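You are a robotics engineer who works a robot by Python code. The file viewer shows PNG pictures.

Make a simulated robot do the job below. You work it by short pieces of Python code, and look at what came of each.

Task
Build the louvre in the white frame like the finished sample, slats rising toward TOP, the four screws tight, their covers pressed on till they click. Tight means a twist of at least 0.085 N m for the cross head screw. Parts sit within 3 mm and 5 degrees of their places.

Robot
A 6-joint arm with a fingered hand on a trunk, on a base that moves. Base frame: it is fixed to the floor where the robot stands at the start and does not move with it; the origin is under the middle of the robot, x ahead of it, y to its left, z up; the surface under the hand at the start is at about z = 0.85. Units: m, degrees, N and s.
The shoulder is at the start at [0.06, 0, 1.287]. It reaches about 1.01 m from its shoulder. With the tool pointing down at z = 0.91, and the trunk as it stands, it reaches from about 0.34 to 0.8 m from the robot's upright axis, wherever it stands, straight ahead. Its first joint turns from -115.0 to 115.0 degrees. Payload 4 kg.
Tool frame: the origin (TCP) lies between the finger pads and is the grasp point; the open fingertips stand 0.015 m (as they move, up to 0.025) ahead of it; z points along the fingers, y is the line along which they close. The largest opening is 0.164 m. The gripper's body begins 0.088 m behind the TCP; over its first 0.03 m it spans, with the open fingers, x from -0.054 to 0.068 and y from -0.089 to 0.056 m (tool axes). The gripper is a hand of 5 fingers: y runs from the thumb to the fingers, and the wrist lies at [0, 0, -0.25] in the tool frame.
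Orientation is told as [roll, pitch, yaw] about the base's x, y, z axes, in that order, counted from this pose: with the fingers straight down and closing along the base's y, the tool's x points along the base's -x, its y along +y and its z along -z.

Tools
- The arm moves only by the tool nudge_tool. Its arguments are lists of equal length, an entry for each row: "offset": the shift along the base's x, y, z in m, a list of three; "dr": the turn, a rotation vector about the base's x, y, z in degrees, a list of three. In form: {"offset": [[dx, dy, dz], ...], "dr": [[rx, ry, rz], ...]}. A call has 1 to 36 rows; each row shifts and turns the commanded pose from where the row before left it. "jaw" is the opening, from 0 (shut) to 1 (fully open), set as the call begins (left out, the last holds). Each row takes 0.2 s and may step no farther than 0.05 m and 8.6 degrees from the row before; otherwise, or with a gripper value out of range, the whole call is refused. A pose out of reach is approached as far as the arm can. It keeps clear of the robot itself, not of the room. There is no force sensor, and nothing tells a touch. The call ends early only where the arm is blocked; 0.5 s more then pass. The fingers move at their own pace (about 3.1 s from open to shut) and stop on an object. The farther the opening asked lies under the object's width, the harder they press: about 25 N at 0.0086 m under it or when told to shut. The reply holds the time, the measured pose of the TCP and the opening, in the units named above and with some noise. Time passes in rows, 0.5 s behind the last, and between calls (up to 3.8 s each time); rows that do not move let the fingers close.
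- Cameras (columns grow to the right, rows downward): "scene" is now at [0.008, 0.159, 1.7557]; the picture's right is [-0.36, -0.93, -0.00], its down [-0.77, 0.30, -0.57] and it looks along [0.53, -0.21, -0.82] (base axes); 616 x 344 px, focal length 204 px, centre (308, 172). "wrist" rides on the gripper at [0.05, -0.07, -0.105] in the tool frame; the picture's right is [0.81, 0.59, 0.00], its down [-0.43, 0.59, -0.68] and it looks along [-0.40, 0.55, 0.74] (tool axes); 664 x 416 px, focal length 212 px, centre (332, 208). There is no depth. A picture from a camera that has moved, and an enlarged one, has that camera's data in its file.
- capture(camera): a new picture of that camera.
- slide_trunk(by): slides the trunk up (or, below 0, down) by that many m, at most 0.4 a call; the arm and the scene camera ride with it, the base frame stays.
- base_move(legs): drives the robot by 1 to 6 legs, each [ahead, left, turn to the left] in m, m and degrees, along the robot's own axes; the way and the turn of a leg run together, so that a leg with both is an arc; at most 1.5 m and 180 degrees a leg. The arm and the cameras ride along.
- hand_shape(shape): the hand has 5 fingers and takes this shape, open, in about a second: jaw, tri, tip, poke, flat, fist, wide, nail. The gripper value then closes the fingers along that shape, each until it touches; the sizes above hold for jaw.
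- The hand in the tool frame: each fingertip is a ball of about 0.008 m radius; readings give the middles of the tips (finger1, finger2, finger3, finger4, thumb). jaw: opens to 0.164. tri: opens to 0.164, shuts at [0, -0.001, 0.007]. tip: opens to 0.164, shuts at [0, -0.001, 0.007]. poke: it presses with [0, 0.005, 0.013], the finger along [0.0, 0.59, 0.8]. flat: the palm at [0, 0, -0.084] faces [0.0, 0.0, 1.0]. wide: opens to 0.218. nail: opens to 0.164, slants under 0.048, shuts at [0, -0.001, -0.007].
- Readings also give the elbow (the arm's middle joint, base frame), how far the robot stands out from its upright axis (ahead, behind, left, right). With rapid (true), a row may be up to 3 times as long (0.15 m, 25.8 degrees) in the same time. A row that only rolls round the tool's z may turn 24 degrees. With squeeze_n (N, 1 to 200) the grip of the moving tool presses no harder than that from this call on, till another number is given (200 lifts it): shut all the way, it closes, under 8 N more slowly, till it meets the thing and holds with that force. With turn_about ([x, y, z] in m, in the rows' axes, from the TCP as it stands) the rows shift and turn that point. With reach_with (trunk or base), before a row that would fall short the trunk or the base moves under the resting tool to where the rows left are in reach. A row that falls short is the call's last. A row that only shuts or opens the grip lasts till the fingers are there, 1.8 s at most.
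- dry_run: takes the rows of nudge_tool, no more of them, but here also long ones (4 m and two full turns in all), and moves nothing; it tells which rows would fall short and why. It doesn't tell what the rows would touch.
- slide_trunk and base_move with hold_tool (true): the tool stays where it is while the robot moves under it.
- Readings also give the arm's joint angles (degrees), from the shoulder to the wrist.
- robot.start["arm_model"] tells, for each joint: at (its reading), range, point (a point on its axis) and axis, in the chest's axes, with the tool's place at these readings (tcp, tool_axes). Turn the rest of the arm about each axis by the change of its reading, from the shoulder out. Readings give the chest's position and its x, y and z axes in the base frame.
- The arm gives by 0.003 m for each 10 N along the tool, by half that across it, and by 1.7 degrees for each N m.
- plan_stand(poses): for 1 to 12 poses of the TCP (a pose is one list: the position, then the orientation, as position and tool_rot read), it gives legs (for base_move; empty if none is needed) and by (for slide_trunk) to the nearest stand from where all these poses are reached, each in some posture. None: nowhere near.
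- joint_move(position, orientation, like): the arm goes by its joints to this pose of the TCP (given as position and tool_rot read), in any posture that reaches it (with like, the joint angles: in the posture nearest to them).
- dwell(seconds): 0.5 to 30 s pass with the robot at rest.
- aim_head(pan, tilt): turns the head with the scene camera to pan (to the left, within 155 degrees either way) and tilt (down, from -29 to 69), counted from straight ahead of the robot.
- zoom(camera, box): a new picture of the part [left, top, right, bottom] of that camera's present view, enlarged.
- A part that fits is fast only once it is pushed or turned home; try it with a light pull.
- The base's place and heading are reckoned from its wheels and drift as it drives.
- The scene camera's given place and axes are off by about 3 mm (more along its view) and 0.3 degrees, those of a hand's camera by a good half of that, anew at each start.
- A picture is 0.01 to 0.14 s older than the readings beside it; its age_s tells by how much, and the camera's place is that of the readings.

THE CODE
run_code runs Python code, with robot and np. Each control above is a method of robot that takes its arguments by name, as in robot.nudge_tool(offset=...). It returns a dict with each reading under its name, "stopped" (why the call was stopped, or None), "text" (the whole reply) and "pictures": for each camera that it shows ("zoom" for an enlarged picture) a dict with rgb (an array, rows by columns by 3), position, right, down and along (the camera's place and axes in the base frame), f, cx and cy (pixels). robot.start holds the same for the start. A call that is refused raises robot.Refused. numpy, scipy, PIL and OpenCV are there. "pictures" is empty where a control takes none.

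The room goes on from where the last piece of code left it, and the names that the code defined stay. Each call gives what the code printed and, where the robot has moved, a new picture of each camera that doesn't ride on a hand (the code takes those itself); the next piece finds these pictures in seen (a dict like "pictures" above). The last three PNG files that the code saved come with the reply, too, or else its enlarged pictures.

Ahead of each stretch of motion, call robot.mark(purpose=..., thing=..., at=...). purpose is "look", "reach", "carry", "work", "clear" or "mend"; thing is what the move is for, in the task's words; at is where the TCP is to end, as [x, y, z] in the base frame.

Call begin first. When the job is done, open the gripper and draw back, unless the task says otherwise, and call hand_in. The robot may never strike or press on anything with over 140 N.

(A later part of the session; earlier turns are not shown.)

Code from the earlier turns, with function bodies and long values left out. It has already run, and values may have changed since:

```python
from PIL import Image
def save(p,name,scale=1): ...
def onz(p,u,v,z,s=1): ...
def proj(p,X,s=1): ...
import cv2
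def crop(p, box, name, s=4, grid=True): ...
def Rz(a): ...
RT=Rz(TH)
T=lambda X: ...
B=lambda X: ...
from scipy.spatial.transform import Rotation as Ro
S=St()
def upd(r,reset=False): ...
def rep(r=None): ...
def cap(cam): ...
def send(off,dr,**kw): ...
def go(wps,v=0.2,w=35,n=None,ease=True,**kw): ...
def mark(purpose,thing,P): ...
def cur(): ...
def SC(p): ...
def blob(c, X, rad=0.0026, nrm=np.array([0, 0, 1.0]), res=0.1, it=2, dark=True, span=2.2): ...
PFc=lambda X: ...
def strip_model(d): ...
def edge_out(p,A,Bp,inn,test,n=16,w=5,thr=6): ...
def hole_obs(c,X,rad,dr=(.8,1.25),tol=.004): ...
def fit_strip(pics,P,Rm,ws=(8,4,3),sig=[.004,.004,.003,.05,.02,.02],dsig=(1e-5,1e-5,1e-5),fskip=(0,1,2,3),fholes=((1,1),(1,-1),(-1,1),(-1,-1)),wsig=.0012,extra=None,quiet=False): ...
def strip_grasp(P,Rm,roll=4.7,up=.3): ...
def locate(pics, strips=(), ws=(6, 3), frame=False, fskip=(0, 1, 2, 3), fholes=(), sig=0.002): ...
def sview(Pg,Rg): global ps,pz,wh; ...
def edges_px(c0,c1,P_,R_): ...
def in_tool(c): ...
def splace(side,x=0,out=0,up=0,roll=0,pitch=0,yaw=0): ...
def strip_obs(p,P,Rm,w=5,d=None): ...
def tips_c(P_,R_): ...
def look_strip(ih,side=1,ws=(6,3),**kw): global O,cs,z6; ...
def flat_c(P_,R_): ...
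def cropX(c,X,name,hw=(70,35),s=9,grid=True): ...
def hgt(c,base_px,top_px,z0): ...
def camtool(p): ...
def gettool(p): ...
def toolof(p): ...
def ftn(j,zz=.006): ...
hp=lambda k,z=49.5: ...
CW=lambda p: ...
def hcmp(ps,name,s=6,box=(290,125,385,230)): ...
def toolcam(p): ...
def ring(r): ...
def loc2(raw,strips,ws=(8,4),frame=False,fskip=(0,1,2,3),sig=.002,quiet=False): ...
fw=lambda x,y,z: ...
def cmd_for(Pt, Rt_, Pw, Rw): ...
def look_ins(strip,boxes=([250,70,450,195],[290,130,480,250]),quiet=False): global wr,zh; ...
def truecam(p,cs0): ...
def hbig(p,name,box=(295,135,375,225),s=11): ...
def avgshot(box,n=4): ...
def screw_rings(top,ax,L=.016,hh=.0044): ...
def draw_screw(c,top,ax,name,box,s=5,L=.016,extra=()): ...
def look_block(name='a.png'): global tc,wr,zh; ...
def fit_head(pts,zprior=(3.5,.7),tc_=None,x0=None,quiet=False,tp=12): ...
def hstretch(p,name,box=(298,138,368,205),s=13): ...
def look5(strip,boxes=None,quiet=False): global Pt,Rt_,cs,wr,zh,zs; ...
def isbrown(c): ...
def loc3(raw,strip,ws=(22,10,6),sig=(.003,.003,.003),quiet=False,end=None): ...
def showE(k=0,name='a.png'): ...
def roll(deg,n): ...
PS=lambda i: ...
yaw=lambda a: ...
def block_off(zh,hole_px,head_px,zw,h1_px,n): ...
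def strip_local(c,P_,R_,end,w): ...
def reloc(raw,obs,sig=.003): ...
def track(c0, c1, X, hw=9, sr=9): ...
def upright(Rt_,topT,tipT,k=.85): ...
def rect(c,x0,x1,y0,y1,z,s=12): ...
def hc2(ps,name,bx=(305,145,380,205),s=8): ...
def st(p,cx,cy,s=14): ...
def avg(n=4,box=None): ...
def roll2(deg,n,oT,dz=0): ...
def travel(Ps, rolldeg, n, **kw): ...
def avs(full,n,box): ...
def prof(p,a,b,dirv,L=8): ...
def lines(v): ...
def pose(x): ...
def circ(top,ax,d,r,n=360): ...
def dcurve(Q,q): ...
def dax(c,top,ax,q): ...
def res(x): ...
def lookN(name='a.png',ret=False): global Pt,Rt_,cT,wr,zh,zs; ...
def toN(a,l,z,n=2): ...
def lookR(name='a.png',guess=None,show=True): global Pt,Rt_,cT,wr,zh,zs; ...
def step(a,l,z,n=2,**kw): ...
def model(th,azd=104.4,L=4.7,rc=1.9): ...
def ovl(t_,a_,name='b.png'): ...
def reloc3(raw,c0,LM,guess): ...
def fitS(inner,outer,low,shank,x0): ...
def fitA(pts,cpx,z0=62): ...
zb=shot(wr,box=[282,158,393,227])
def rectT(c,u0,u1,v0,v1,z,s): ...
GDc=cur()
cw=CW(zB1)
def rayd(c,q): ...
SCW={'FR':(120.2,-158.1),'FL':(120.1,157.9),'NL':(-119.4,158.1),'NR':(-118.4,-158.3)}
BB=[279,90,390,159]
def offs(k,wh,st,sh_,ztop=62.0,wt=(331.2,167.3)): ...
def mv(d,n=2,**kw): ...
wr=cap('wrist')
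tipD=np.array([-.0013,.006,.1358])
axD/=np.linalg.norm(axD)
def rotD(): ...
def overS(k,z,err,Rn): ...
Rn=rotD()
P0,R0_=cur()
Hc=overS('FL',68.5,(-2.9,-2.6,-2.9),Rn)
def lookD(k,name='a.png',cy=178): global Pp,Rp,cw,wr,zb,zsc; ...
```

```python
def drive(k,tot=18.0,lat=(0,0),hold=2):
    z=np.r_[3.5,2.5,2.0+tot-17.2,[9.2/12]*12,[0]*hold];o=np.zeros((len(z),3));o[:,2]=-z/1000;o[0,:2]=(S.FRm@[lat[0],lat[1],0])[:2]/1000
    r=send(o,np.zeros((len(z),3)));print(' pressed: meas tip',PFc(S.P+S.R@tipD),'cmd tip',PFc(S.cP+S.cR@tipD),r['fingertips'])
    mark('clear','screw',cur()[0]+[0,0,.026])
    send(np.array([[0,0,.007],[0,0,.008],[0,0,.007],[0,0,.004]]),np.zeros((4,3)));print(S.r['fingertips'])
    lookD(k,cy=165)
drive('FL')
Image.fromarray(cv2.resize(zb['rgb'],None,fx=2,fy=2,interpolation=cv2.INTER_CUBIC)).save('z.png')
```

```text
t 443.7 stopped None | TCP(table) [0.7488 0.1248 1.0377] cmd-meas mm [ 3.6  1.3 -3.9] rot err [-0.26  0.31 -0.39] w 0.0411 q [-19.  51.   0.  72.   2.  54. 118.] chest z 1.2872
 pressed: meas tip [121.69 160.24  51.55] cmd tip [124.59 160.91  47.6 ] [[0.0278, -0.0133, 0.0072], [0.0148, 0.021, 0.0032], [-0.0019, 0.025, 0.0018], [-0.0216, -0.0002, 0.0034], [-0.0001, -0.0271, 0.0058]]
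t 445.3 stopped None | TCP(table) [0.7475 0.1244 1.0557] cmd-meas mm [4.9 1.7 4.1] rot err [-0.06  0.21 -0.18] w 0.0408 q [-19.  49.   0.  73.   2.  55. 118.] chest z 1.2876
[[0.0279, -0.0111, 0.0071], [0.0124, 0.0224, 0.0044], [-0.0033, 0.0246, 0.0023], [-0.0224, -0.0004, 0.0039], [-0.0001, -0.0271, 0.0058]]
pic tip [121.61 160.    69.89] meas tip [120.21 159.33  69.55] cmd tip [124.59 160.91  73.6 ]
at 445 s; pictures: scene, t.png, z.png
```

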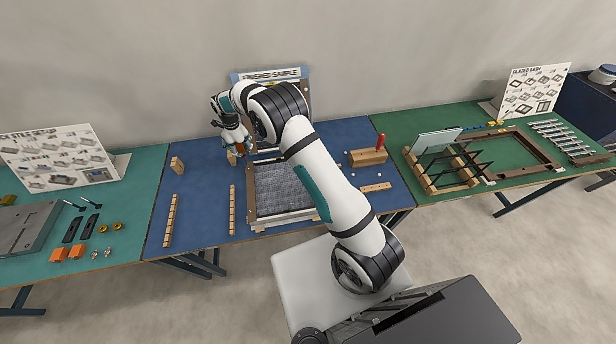

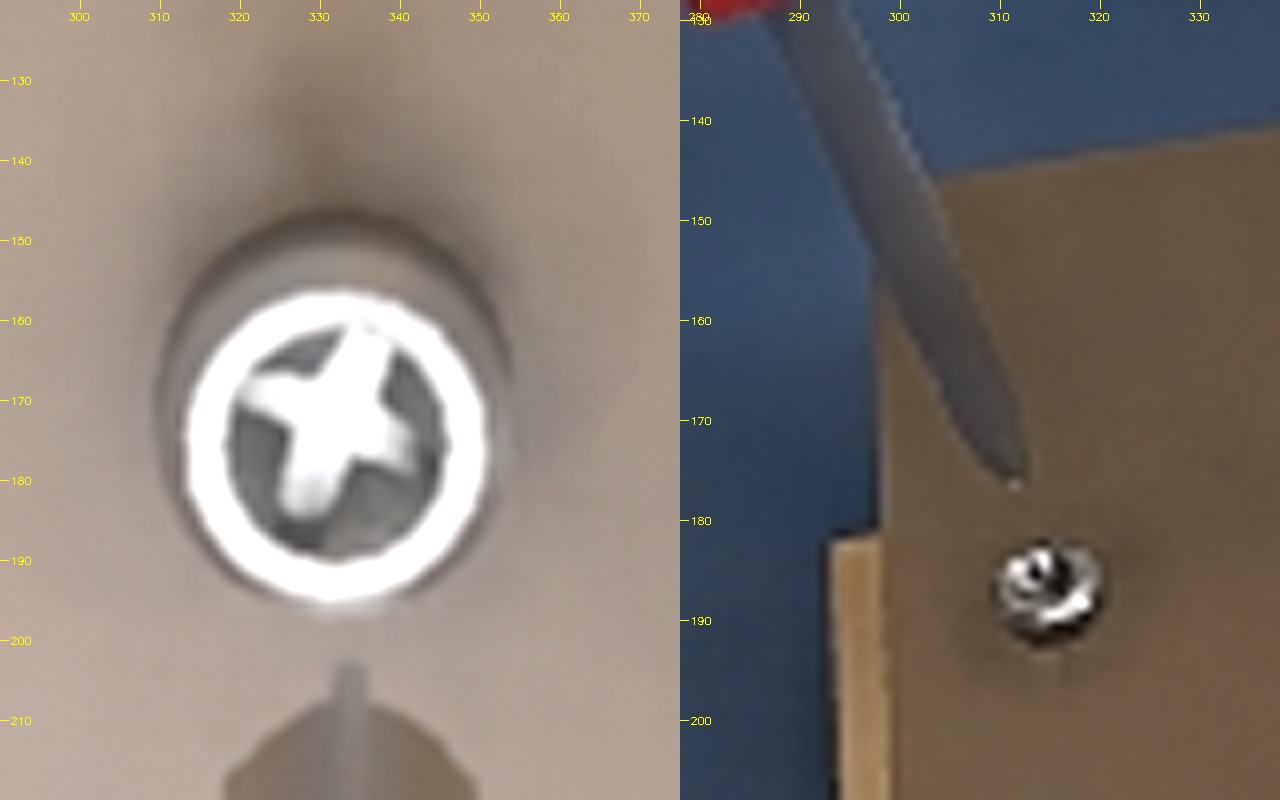

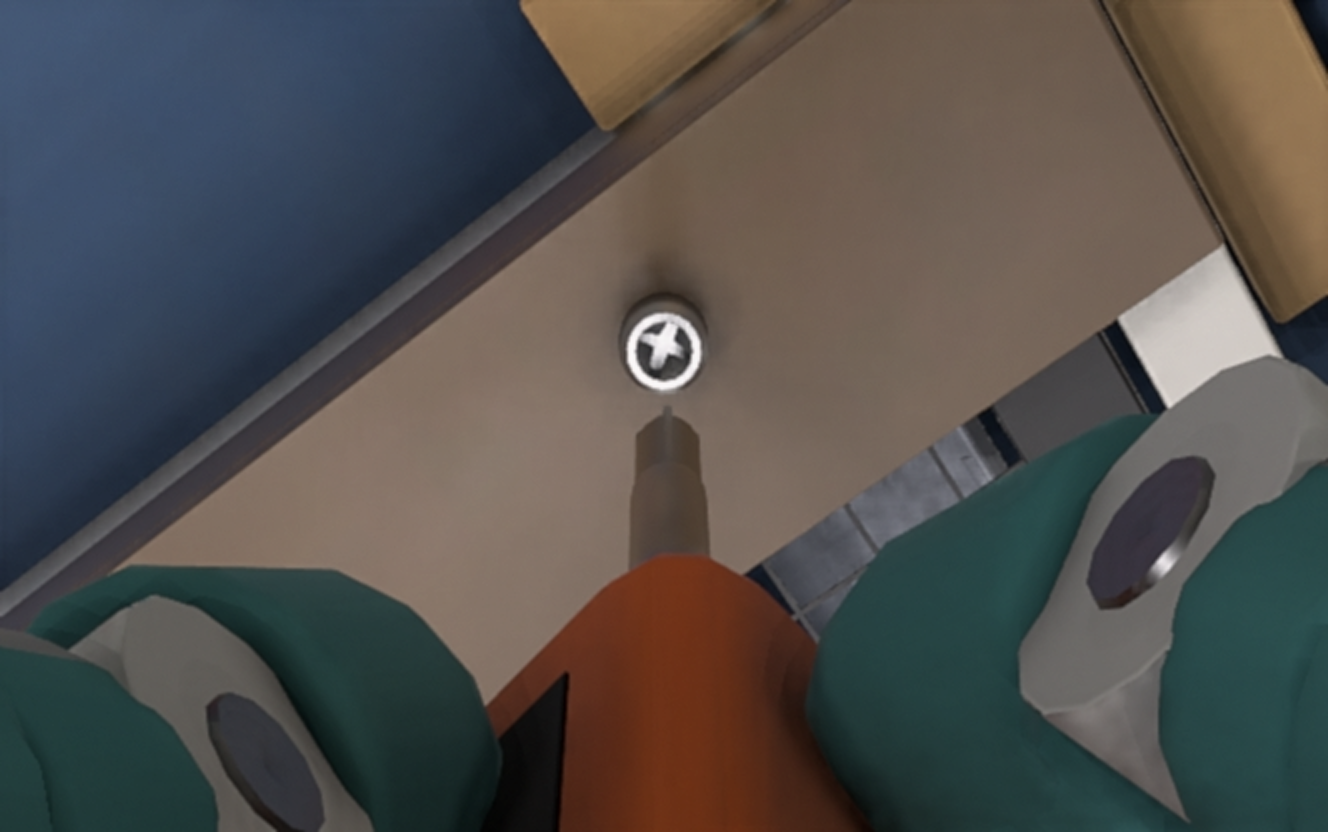

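```python
tcD=toolcam(zb);tipD=onz(tcD,333.5,208.5,.1356);print(tipD*1000);axD=np.array([-.038,.062,1]);axD/=np.linalg.norm(axD)
Rn=rotD();P0,R0_=cur();Hc=overS('NL',68.5,(-3,-3,-2.5),Rn)
mark('carry','power driver',Hc)
go([(P0*.8+Hc*.2+[0,0,.01],Rn),(Hc+[.015,0,.012],Rn),(Hc,Rn)],v=.2)
lookD('NL',cy=195)
```

```text
[ -2.5031   7.8835 135.6   ]
t 447.8 stopped None | TCP(table) [0.506  0.1234 1.0547] cmd-meas mm [5.2 3.4 2.4] rot err [-0.11  0.24 -0.12] w 0.0408 q [-34.  23.   0. 118.   2.  34. 132.] chest z 1.2878
pic tip [-120.65  156.99   68.26] meas tip [-121.07  158.01   68.64] cmd tip [-116.41  161.12   71.  ]
at 448 s; pictures: scene, t.png
```

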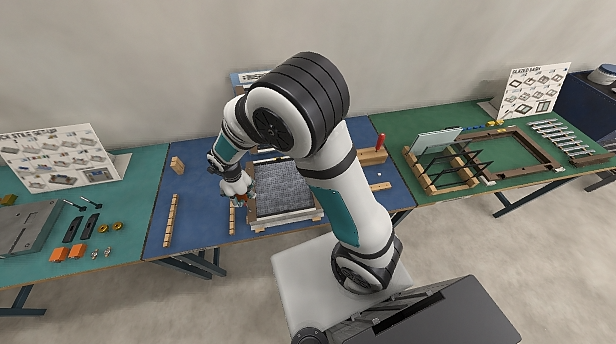

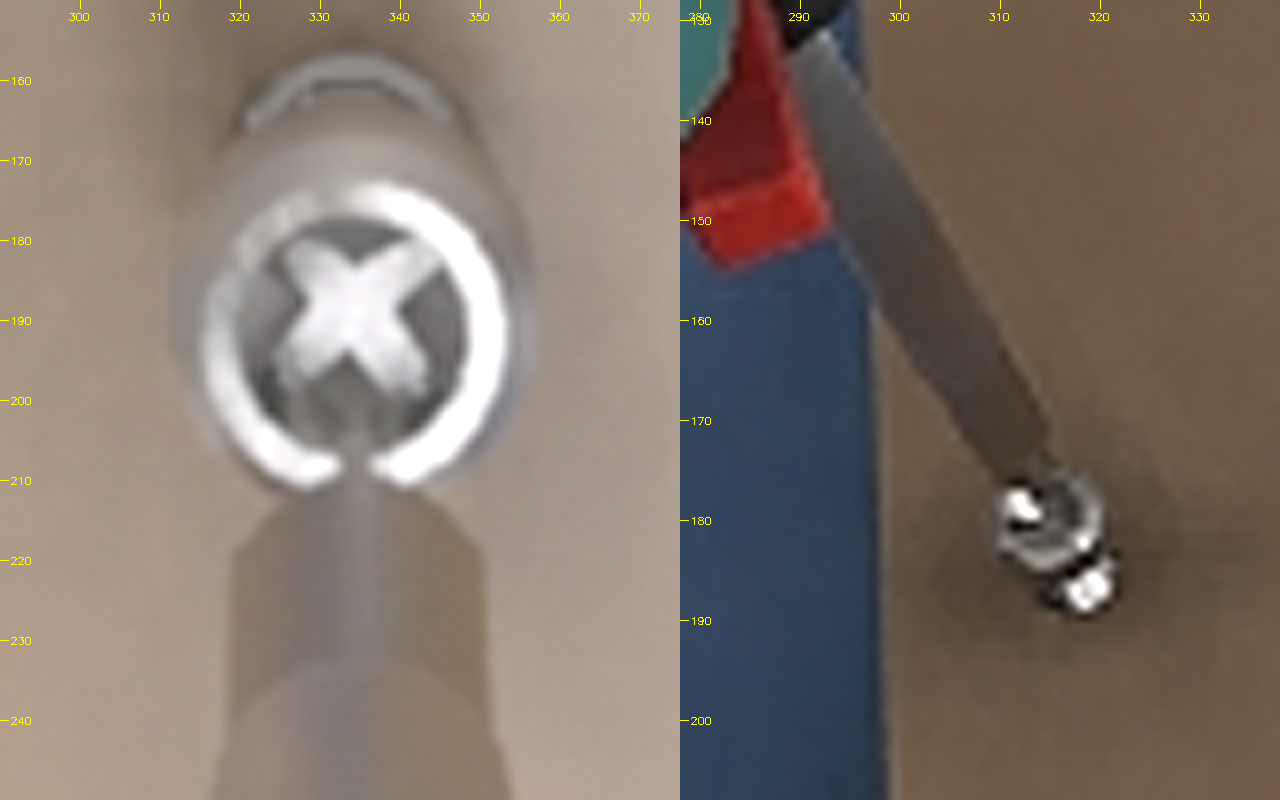

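```python
dd=offs('NL',(334.4,191.7),(314.0,176.8),(314.7,179.6),ztop=62.2,wt=(334.6,209.7))
mark('work','screw',T(fw(*SCW['NL'],52)-S.cR@tipD))
mv([-dd[0]*1.1,-dd[1]*1.1,-dd[2]+.5],n=3);lookD('NL',cy=200)
```

```text
tip-head [-0.78 -1.05  6.54] res [-0.2 -0.2  0.3 -0.3 -0.3] head(pic) [-119.73  157.92   62.2 ]
t 448.6 stopped None | TCP(table) [0.5086 0.1268 1.0505] cmd-meas mm [3.5 1.  0.5] rot err [-0.11  0.24 -0.12] w 0.0408 q [-34.  24.   0. 118.   2.  34. 132.] chest z 1.2878
pic tip [-118.44  160.65   61.98] meas tip [-118.52  161.49   64.44] cmd tip [-115.56  162.27   64.96]
at 449 s; pictures: scene, t.png
```

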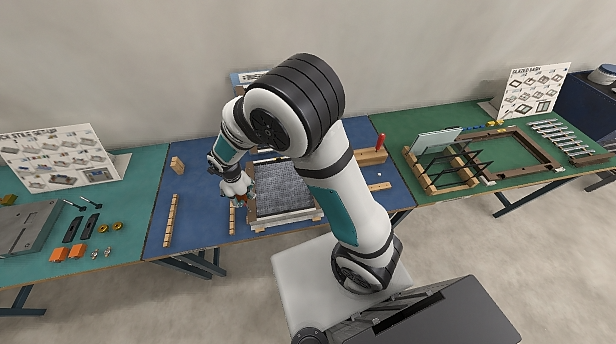

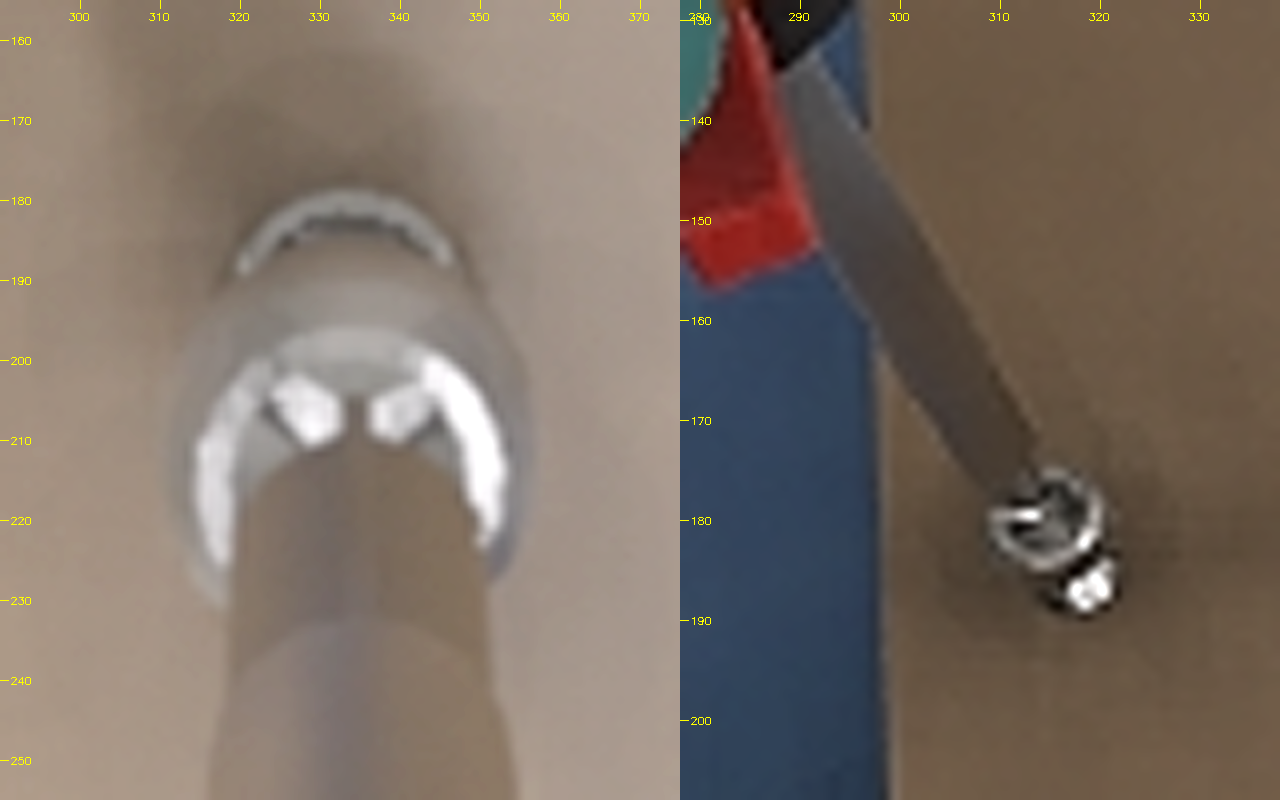

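```python
def drive(k,tot=18.0,lat=(0,0),hold=2,cy=175):
    z=np.r_[1.5,3.0,3.5+tot-17.2,[9.2/12]*12,[0]*hold];o=np.zeros((len(z),3));o[:,2]=-z/1000;o[0,:2]=(S.FRm@[lat[0],lat[1],0])[:2]/1000
    r=send(o,np.zeros((len(z),3)));print(' pressed: meas tip',PFc(S.P+S.R@tipD),'cmd tip',PFc(S.cP+S.cR@tipD),r['fingertips'])
    mark('clear','screw',cur()[0]+[0,0,.026])
    send(np.array([[0,0,.007],[0,0,.008],[0,0,.007],[0,0,.004]]),np.zeros((4,3)));print(S.r['fingertips'])
    lookD(k,cy=cy)
drive('NL',tot=18.2,lat=(-.8,-1.2),hold=3)
Image.fromarray(cv2.resize(zb['rgb'],None,fx=2,fy=2,interpolation=cv2.INTER_CUBIC)).save('z.png')
```

```text
t 452.7 stopped None | TCP(table) [0.5078 0.1264 1.0378] cmd-meas mm [ 3.5  0.3 -5. ] rot err [-0.21  0.44 -0.42] w 0.0411 q [-34.  25.   0. 118.   2.  32. 132.] chest z 1.287
 pressed: meas tip [-118.79  161.32   51.75] cmd tip [-116.36  161.07   46.75] [[0.0278, -0.0116, 0.0067], [0.0143, 0.0218, 0.0035], [0.0006, 0.0256, 0.0019], [-0.0224, 0.0009, 0.0031], [0.0, -0.0277, 0.0065]]
t 454.2 stopped None | TCP(table) [0.5068 0.1254 1.0575] cmd-meas mm [4.5 1.2 1.3] rot err [-0.01  0.34 -0.11] w 0.0405 q [-34.  23.   0. 118.   2.  35. 132.] chest z 1.2873
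[[0.0278, -0.0117, 0.0074], [0.012, 0.0215, 0.0043], [-0.0005, 0.0237, 0.0021], [-0.0218, -0.0005, 0.0035], [-0.0003, -0.0276, 0.0065]]
pic tip [-119.61  158.83   70.94] meas tip [-120.07  159.83   71.45] cmd tip [-116.36  161.07   72.75]
at 454 s; pictures: scene, t.png, z.png
```

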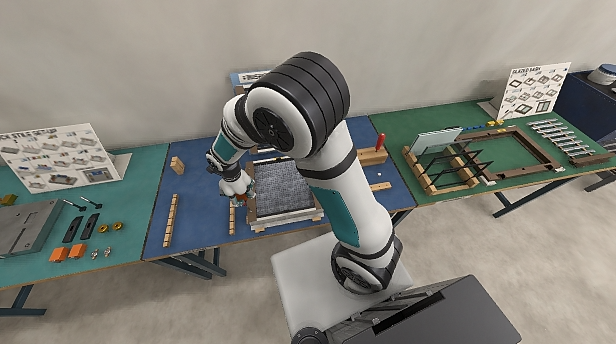

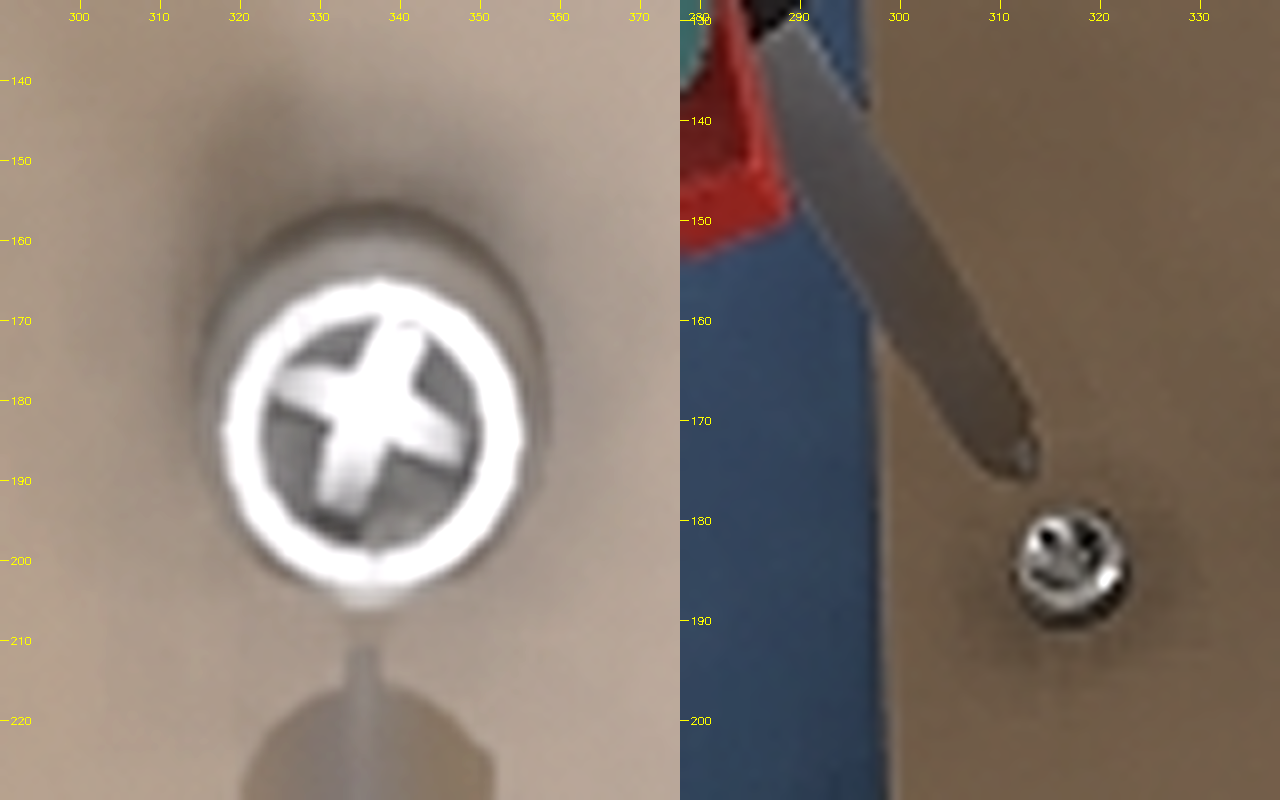

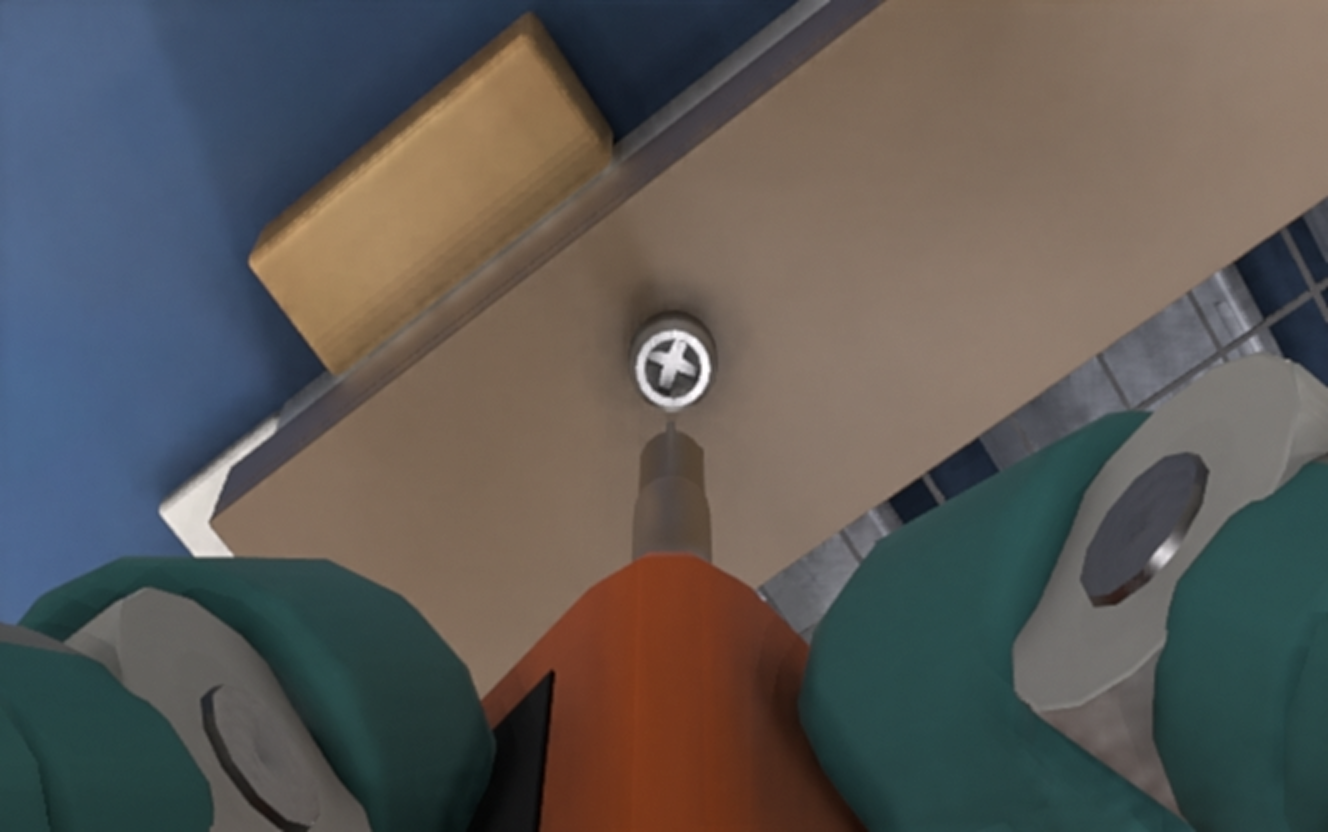

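```python
tcD=toolcam(zb);t_new=onz(tcD,336,216.5,.1356);axD=axD+np.r_[(t_new-tipD)[:2]/.13,0];axD/=np.linalg.norm(axD);tipD=t_new;print(tipD*1000,axD)
Rn=rotD();P0,R0_=cur();Hc=overS('NR',68.5,(-2.8,-1.2,-2.3),Rn)
mark('carry','power driver',Hc)
go([(P0*.8+Hc*.2+[0,0,.01],Rn),(Hc+[0,.015,.012],Rn),(Hc,Rn)],v=.22)
lookD('NR',cy=200)
```

```text
[ -2.9969   9.3989 135.6   ] [-0.0417  0.0734  0.9964]
t 456.7 stopped None | TCP(table) [ 0.5059 -0.1947  1.0532] cmd-meas mm [4.8 3.  3.8] rot err [-0.1   0.25 -0.24] w 0.0405 q [ 11.   8.   0. 141.   9.  29.  81.] chest z 1.2874
pic tip [-119.22 -160.28   67.27] meas tip [-119.82 -159.86   67.03] cmd tip [-115.61 -157.09   70.8 ]
at 457 s; pictures: scene, t.png
```

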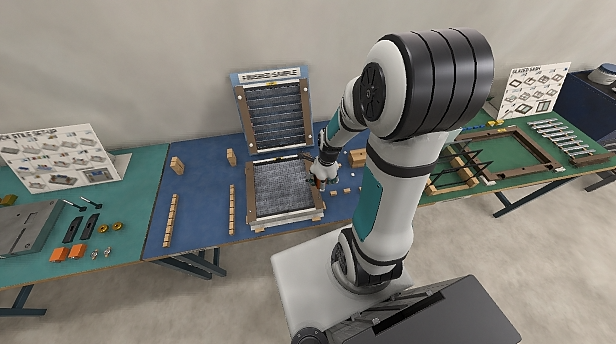

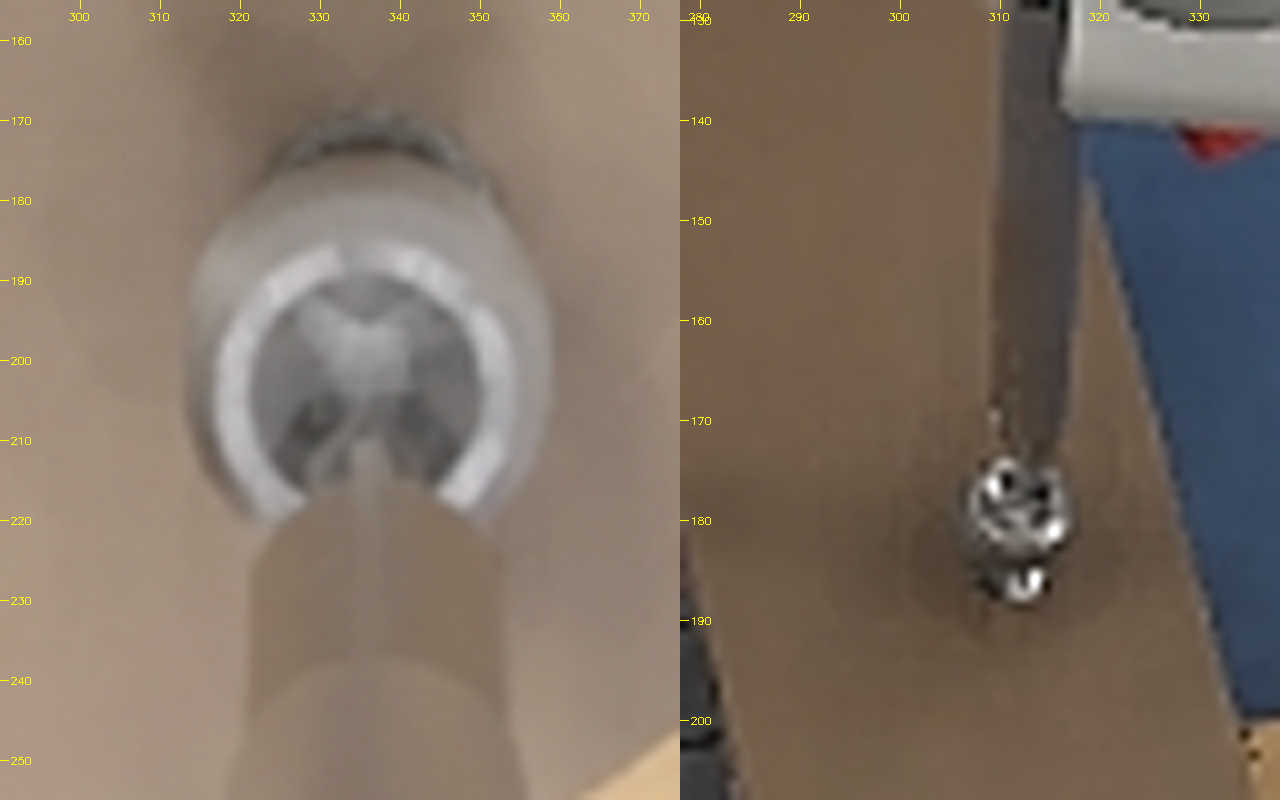

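```python
import inspect
dd=offs('NR',(335.7,204),(312.4,175.3),(311.9,178.7),ztop=62.0,wt=(336.7,215.7))
print(dd)
```

```text
tip-head [-0.02 -0.31  5.83] res [-0.2 -0.7  0.7 -0.3 -0.4] head(pic) [-118.83 -159.62   62.  ]
[-0.0232 -0.3142  5.825 ]
at 457 s; pictures: none, as the robot has not moved
```

```python
mark('work','screw',cur()[0]+[0,0,-.023])
mv([-dd[0],-dd[1],-dd[2]+.5],n=3); lookD('NR',cy=200)
```

```text
t 457.8 stopped None | TCP(table) [ 0.5069 -0.193   1.0502] cmd-meas mm [3.9 1.6 1.5] rot err [ 0.    0.25 -0.24] w 0.0405 q [ 11.   9.   0. 141.   9.  28.  81.] chest z 1.2874
pic tip [-121.06 -157.97   62.42] meas tip [-118.89 -158.42   64.03] cmd tip [-115.58 -156.77   65.47]
at 458 s; pictures: scene, t.png
```

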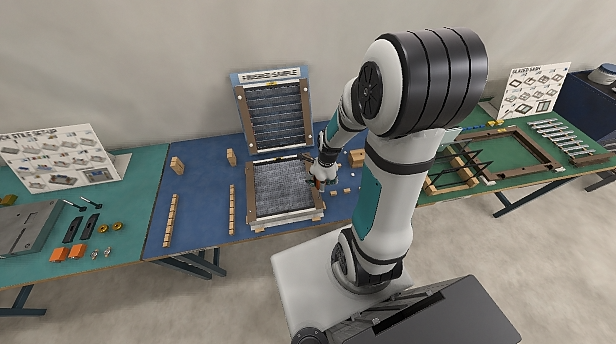

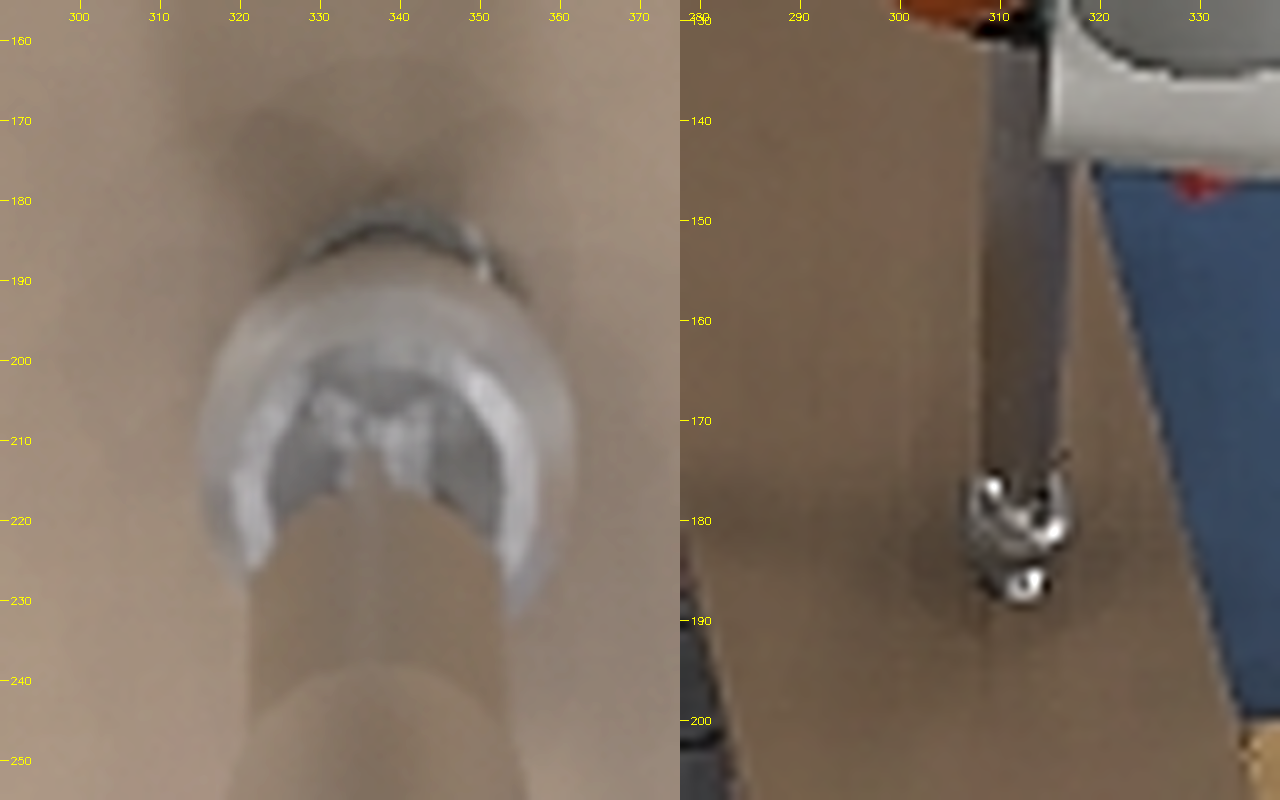

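```python
drive('NR',tot=18.2,lat=(.25,-.2),hold=3)
```

```text
t 461.4 stopped None | TCP(table) [ 0.508  -0.1939  1.0387] cmd-meas mm [ 3.   2.4 -5.2] rot err [-0.2   0.45 -0.64] w 0.0406 q [ 11.  11.   0. 141.  10.  26.  79.] chest z 1.2871
 pressed: meas tip [-117.25 -158.84   52.54] cmd tip [-115.33 -156.97   47.27] [[0.0284, -0.0125, 0.0074], [0.0115, 0.0223, 0.0029], [-0.0005, 0.0239, 0.0004], [-0.0218, 0.0013, 0.0029], [-0.0003, -0.0276, 0.0065]]
t 462.9 stopped None | TCP(table) [ 0.5061 -0.1936  1.0576] cmd-meas mm [5.  2.1 1.8] rot err [ 0.    0.25 -0.14] w 0.04 q [ 11.   8.   0. 141.   9.  29.  82.] chest z 1.2865
[[0.0278, -0.0114, 0.0064], [0.0115, 0.0223, 0.0029], [-0.0007, 0.0238, 0.0019], [-0.022, -0.0002, 0.003], [-0.0003, -0.0276, 0.0065]]
pic tip [-119.79 -158.64   71.27] meas tip [-119.69 -159.07   71.43] cmd tip [-115.33 -156.97   73.27]
at 463 s; pictures: scene, t.png
```

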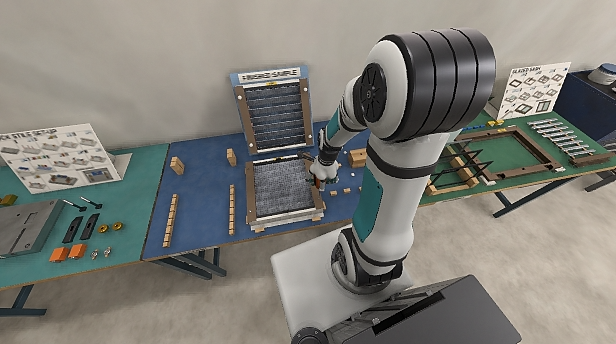

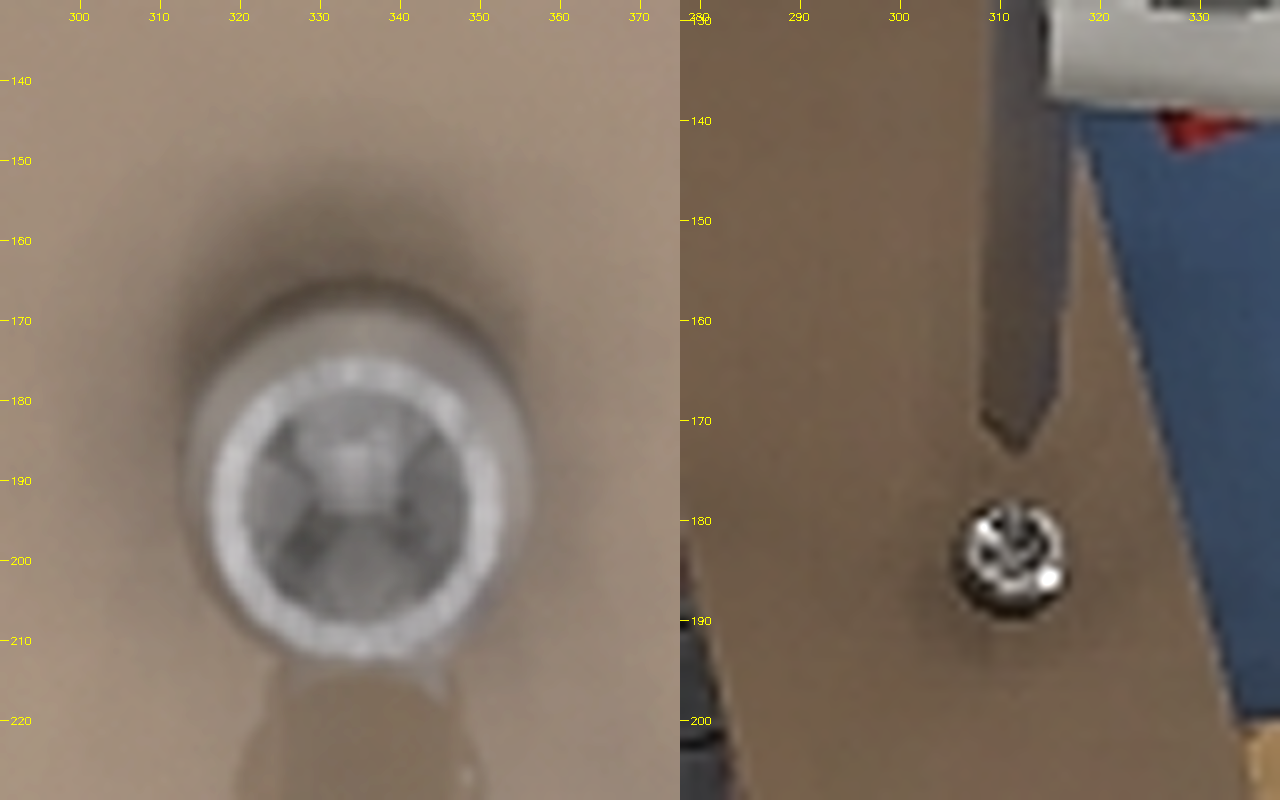

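```python
cs_=SC(zsc)
for z in (62,55,54,53.7,53): print(z,proj(cs_,fw(*SCW['NR'],z)))
print(PFc(onz(cw,334.5,193.5,fw(0,0,53.7)[2])))
tc=toolcam(zb);print(onz(tc,335.5,216.3,.1356)*1000)
save(wr,'w.png') if 'save' in globals() else None
sc=cap('scene')
z2=avs(sc,3,[290,120,393,178]);save(z2,'s.png')
print(cur(),S.r['text'])
print(GDc,tipD,axD)
```

```text
62 [311.4542 176.7182]
55 [311.0944 180.8837]
54 [311.0434 181.4746]
53.7 [311.0281 181.6517]
53 [310.9925 182.0646]
[-120.47 -159.11   53.7 ]
[ -3.0519   9.312  135.6   ]
(array([ 0.511 , -0.1916,  1.0595]), array([[ 0.9994,  0.0011,  0.0357],
       [-0.0015, -0.9973,  0.0732],
       [ 0.0357, -0.0732, -0.9967]])) clock: 462.9
position: [0.4674, -0.2741, 1.0576]
tool_rot: [-4.2, 2.3, 170.6]
gripper_width: 0.04
shape: jaw
fingertips: [[0.0278, -0.0114, 0.0064], [0.0115, 0.0223, 0.0029], [-0.0007, 0.0238, 0.0019], [-0.022, -0.0002, 0.003], [-0.0003, -0.0276, 0.0065]]
joint angles: [10.6, 7.8, 0.0, 140.8, 8.7, 29.4, 81.5]
elbow: [0.2138, -0.2472, 1.6345]
joints allow a turn about the tool's z of: [90.0, -250.0]
trunk travel left (down, up): [-0.815, 0.175]
robot x, y, heading: [0.0703, -0.2336, 0.5]
stands out: [0.478, 0.347, 0.32, 0.318]
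chest position: [0.0697, -0.2319, 1.2865]
chest axes: [[1.0, 0.0056, -0.0009], [-0.0056, 1.0, -0.0006], [0.0009, 0.0006, 1.0]]
head pan, tilt: [-21.1, 55.2]
(array([ 0.7162, -0.4698,  0.996 ]), array([[ 1.,  0., -0.],
       [ 0., -1., -0.],
       [-0.,  0., -1.]])) [-0.003   0.0094  0.1356] [-0.0417  0.0734  0.9964]
at 463 s; pictures: w.png, s.png
```

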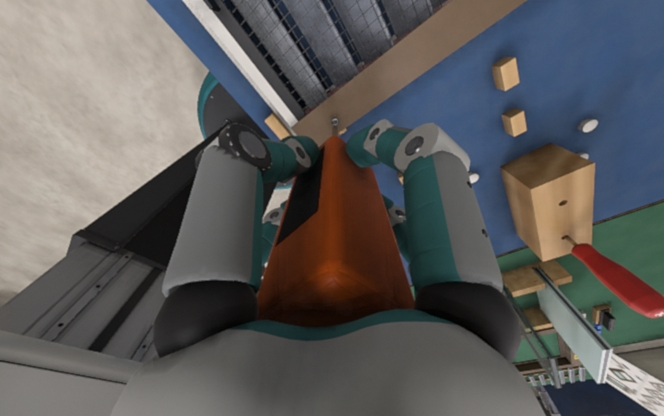

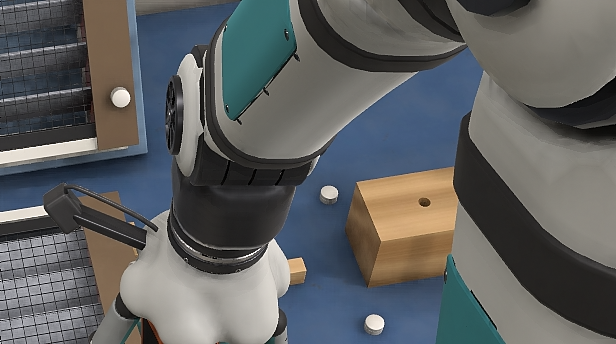

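```python
tipD=onz(tc,335.1,214.2,.1356);print(tipD*1000)
Rn=Rz(np.radians(-8))@rotD()
Hh=np.array([0.7128,-0.4735,0.921])
P1=Hh+[0,0,.008]-Rn@tipD+np.array([3.7,3.2,1])/1000
P0,R0=cur()
print(P0,P1)
Pm=P0+(P1-P0)*.3;Pm[2]=P1[2]+.010
Pn=P0+(P1-P0)*.85;Pn[2]=P1[2]+.008
mark('carry','power driver',P1)
go([(Pm,Rz(np.radians(-3))@rotD()),(Pn,Rn),(P1,Rn)],v=.16)
wr=cap('wrist');zb=avs(wr,2,BB);cw=CW(zb);Pp,Rp=toolof(zb)
print('pic tip',T(Pp+Rp@tipD),'meas',T(S.P+S.R@tipD))
sc=cap('scene');q=proj(sc,B(Hh+[0,0,.01]));zsc=avs(sc,2,list(np.r_[q-[51.5,29],q+[51.5,29]]))
save(wr,'w.png');crop(zb,(270,130,400,260),'a.png',6);crop(zsc,(258,122,358,222),'b.png',8)
```

```text
[ -2.8824   8.9417 135.6   ]
[ 0.511  -0.1916  1.0595] [ 0.7142 -0.471   1.0659]
t 467.0 stopped None | TCP(table) [ 0.7111 -0.4736  1.0618] cmd-meas mm [3.1 2.5 4.1] rot err [ -5.13  -6.27 179.67] w 0.0399 q [38. 40.  0. 88.  6. 51. 66.] chest z 1.2871
pic tip [ 0.7139 -0.4726  0.9272] meas [ 0.7165 -0.4648  0.9263]
at 467 s; pictures: scene, w.png, a.png, b.png
```

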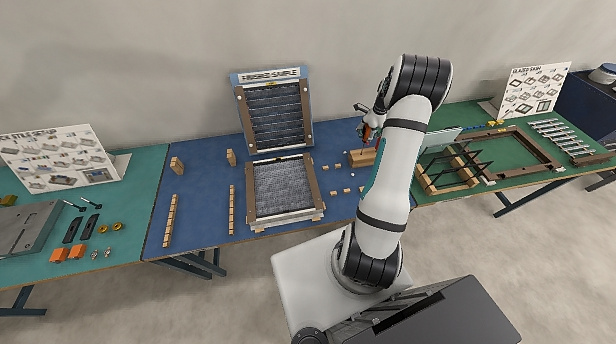

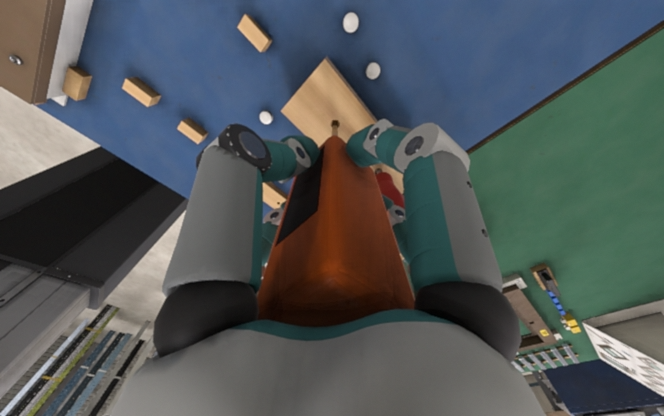

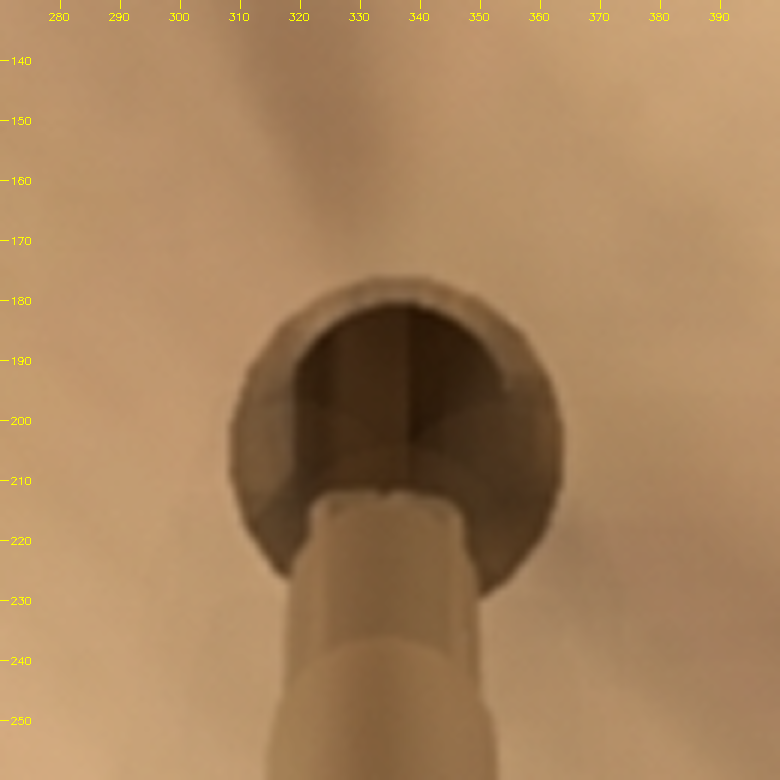

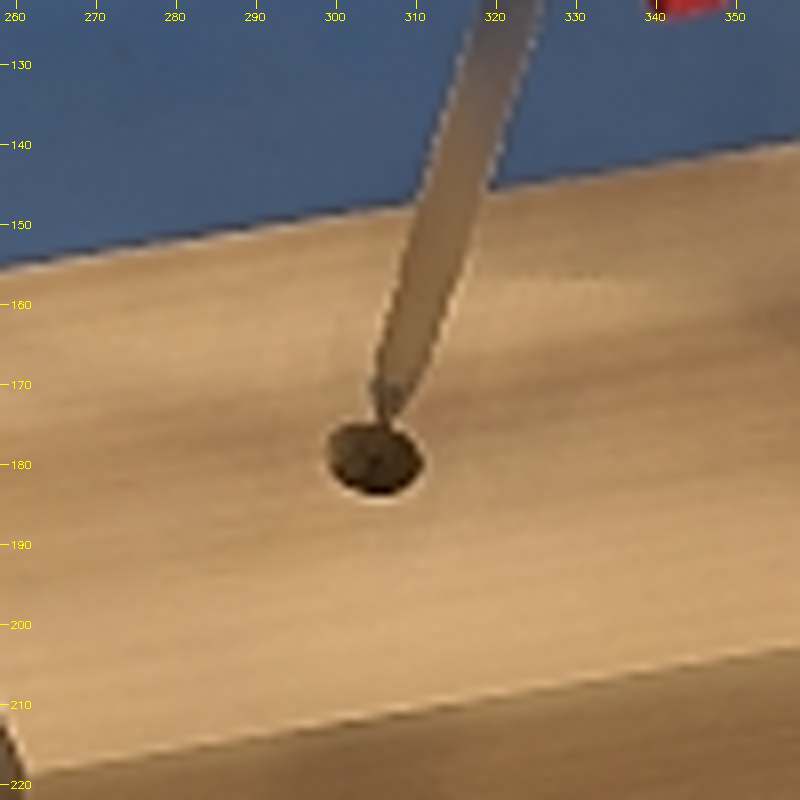

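```python
print(S.r['text']); print(S.cR.round(3),S.R.round(3),Rp.round(3),sep='\n')
Xh=onz(cw,336.2,204.5,.921);tc=toolcam(zb);tip=onz(tc,333.8,213.5,.1356)
print('hole',T(Xh),'tip',T(Pp+Rp@tip),tip*1000, 'axis',RT.T@Rp@axD)
cs_=SC(zsc);print('scene hole',T(onz(cs_,305,179.3,.921)),'tip',T(onz(cs_,306,175.3,.9272)))
```

```text
clock: 467.0
position: [0.6237, -0.5839, 1.0618]
tool_rot: [-4.4, 2.6, 162.6]
gripper_width: 0.0399
shape: jaw
fingertips: [[0.0278, -0.0123, 0.0076], [0.0115, 0.0223, 0.0029], [-0.0009, 0.024, 0.0015], [-0.022, -0.0002, 0.003], [-0.0003, -0.0276, 0.0065]]
joint angles: [37.9, 40.1, 0.0, 88.0, 6.5, 51.2, 65.7]
elbow: [0.3339, -0.3918, 1.5312]
joints allow a turn about the tool's z of: [100.0, -230.0]
trunk travel left (down, up): [-0.815, 0.175]
robot x, y, heading: [0.0703, -0.2336, 0.5]
stands out: [0.639, 0.347, 0.32, 0.43]
chest position: [0.0723, -0.2339, 1.2871]
chest axes: [[1.0, 0.0056, -0.0017], [-0.0056, 1.0, 0.0007], [0.0017, -0.0007, 1.0]]
head pan, tilt: [-21.1, 55.2]
[[ 0.953 -0.298  0.058]
 [-0.301 -0.952  0.059]
 [ 0.037 -0.073 -0.997]]
[[-0.955  0.298  0.01 ]
 [ 0.298  0.955  0.   ]
 [-0.01   0.003 -1.   ]]
[[ 0.953 -0.295  0.065]
 [-0.299 -0.952  0.06 ]
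 [ 0.044 -0.076 -0.996]]
hole [ 0.7141 -0.4728  0.921 ] tip [ 0.7138 -0.4724  0.9272] [ -3.0054   8.6884 135.6   ] axis [ 0.0029  0.0026 -1.    ]
scene hole [ 0.7112 -0.4701  0.921 ] tip [ 0.7107 -0.4696  0.9272]
at 467 s; pictures: none, as the robot has not moved
```

```python
R0=np.diag([-1.,1,-1]);upd(S.r);rep()
Pa,Ra=cur()
mark('carry','power driver',Pa+[0,0,-.067])
go([(Pa+[.0003,-.0004,-.006],Ra),(Pa+[.0003,-.0004,-.067],Ra)],v=.05)
print(S.r['fingertips'])
wr=cap('wrist');Pp,Rp=toolof(wr);print('pic tip',T(Pp+Rp@tipD),'meas',T(S.P+S.R@tipD))
sc=cap('scene');q=proj(sc,B(Hh+[0,0,.04]));zsc=avs(sc,2,list(np.r_[q-[51.5,29],q+[51.5,29]]))
save(wr,'w.png');crop(zsc,(200,60,440,300),'b.png',4)
```

```text
t 467.0 stopped None | TCP(table) [ 0.7111 -0.4736  1.0618] cmd-meas mm [3.1 2.5 4.1] rot err [-0.12  0.49 -0.14] w 0.0399 q [38. 40.  0. 88.  6. 51. 66.] chest z 1.2871
t 469.1 stopped None | TCP(table) [ 0.7086 -0.4746  0.9947] cmd-meas mm [5.9 3.2 4.2] rot err [-0.12  0.49 -0.14] w 0.0402 q [38. 47.  0. 88.  7. 45. 65.] chest z 1.2871
[[0.0278, -0.0123, 0.0076], [0.0121, 0.0208, 0.0027], [0.0003, 0.0236, 0.0009], [-0.0219, 0.0008, 0.0035], [-0.0003, -0.0276, 0.0065]]
pic tip [ 0.7128 -0.4734  0.8587] meas [ 0.7121 -0.4736  0.8588]
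at 469 s; pictures: scene, w.png, b.png
```

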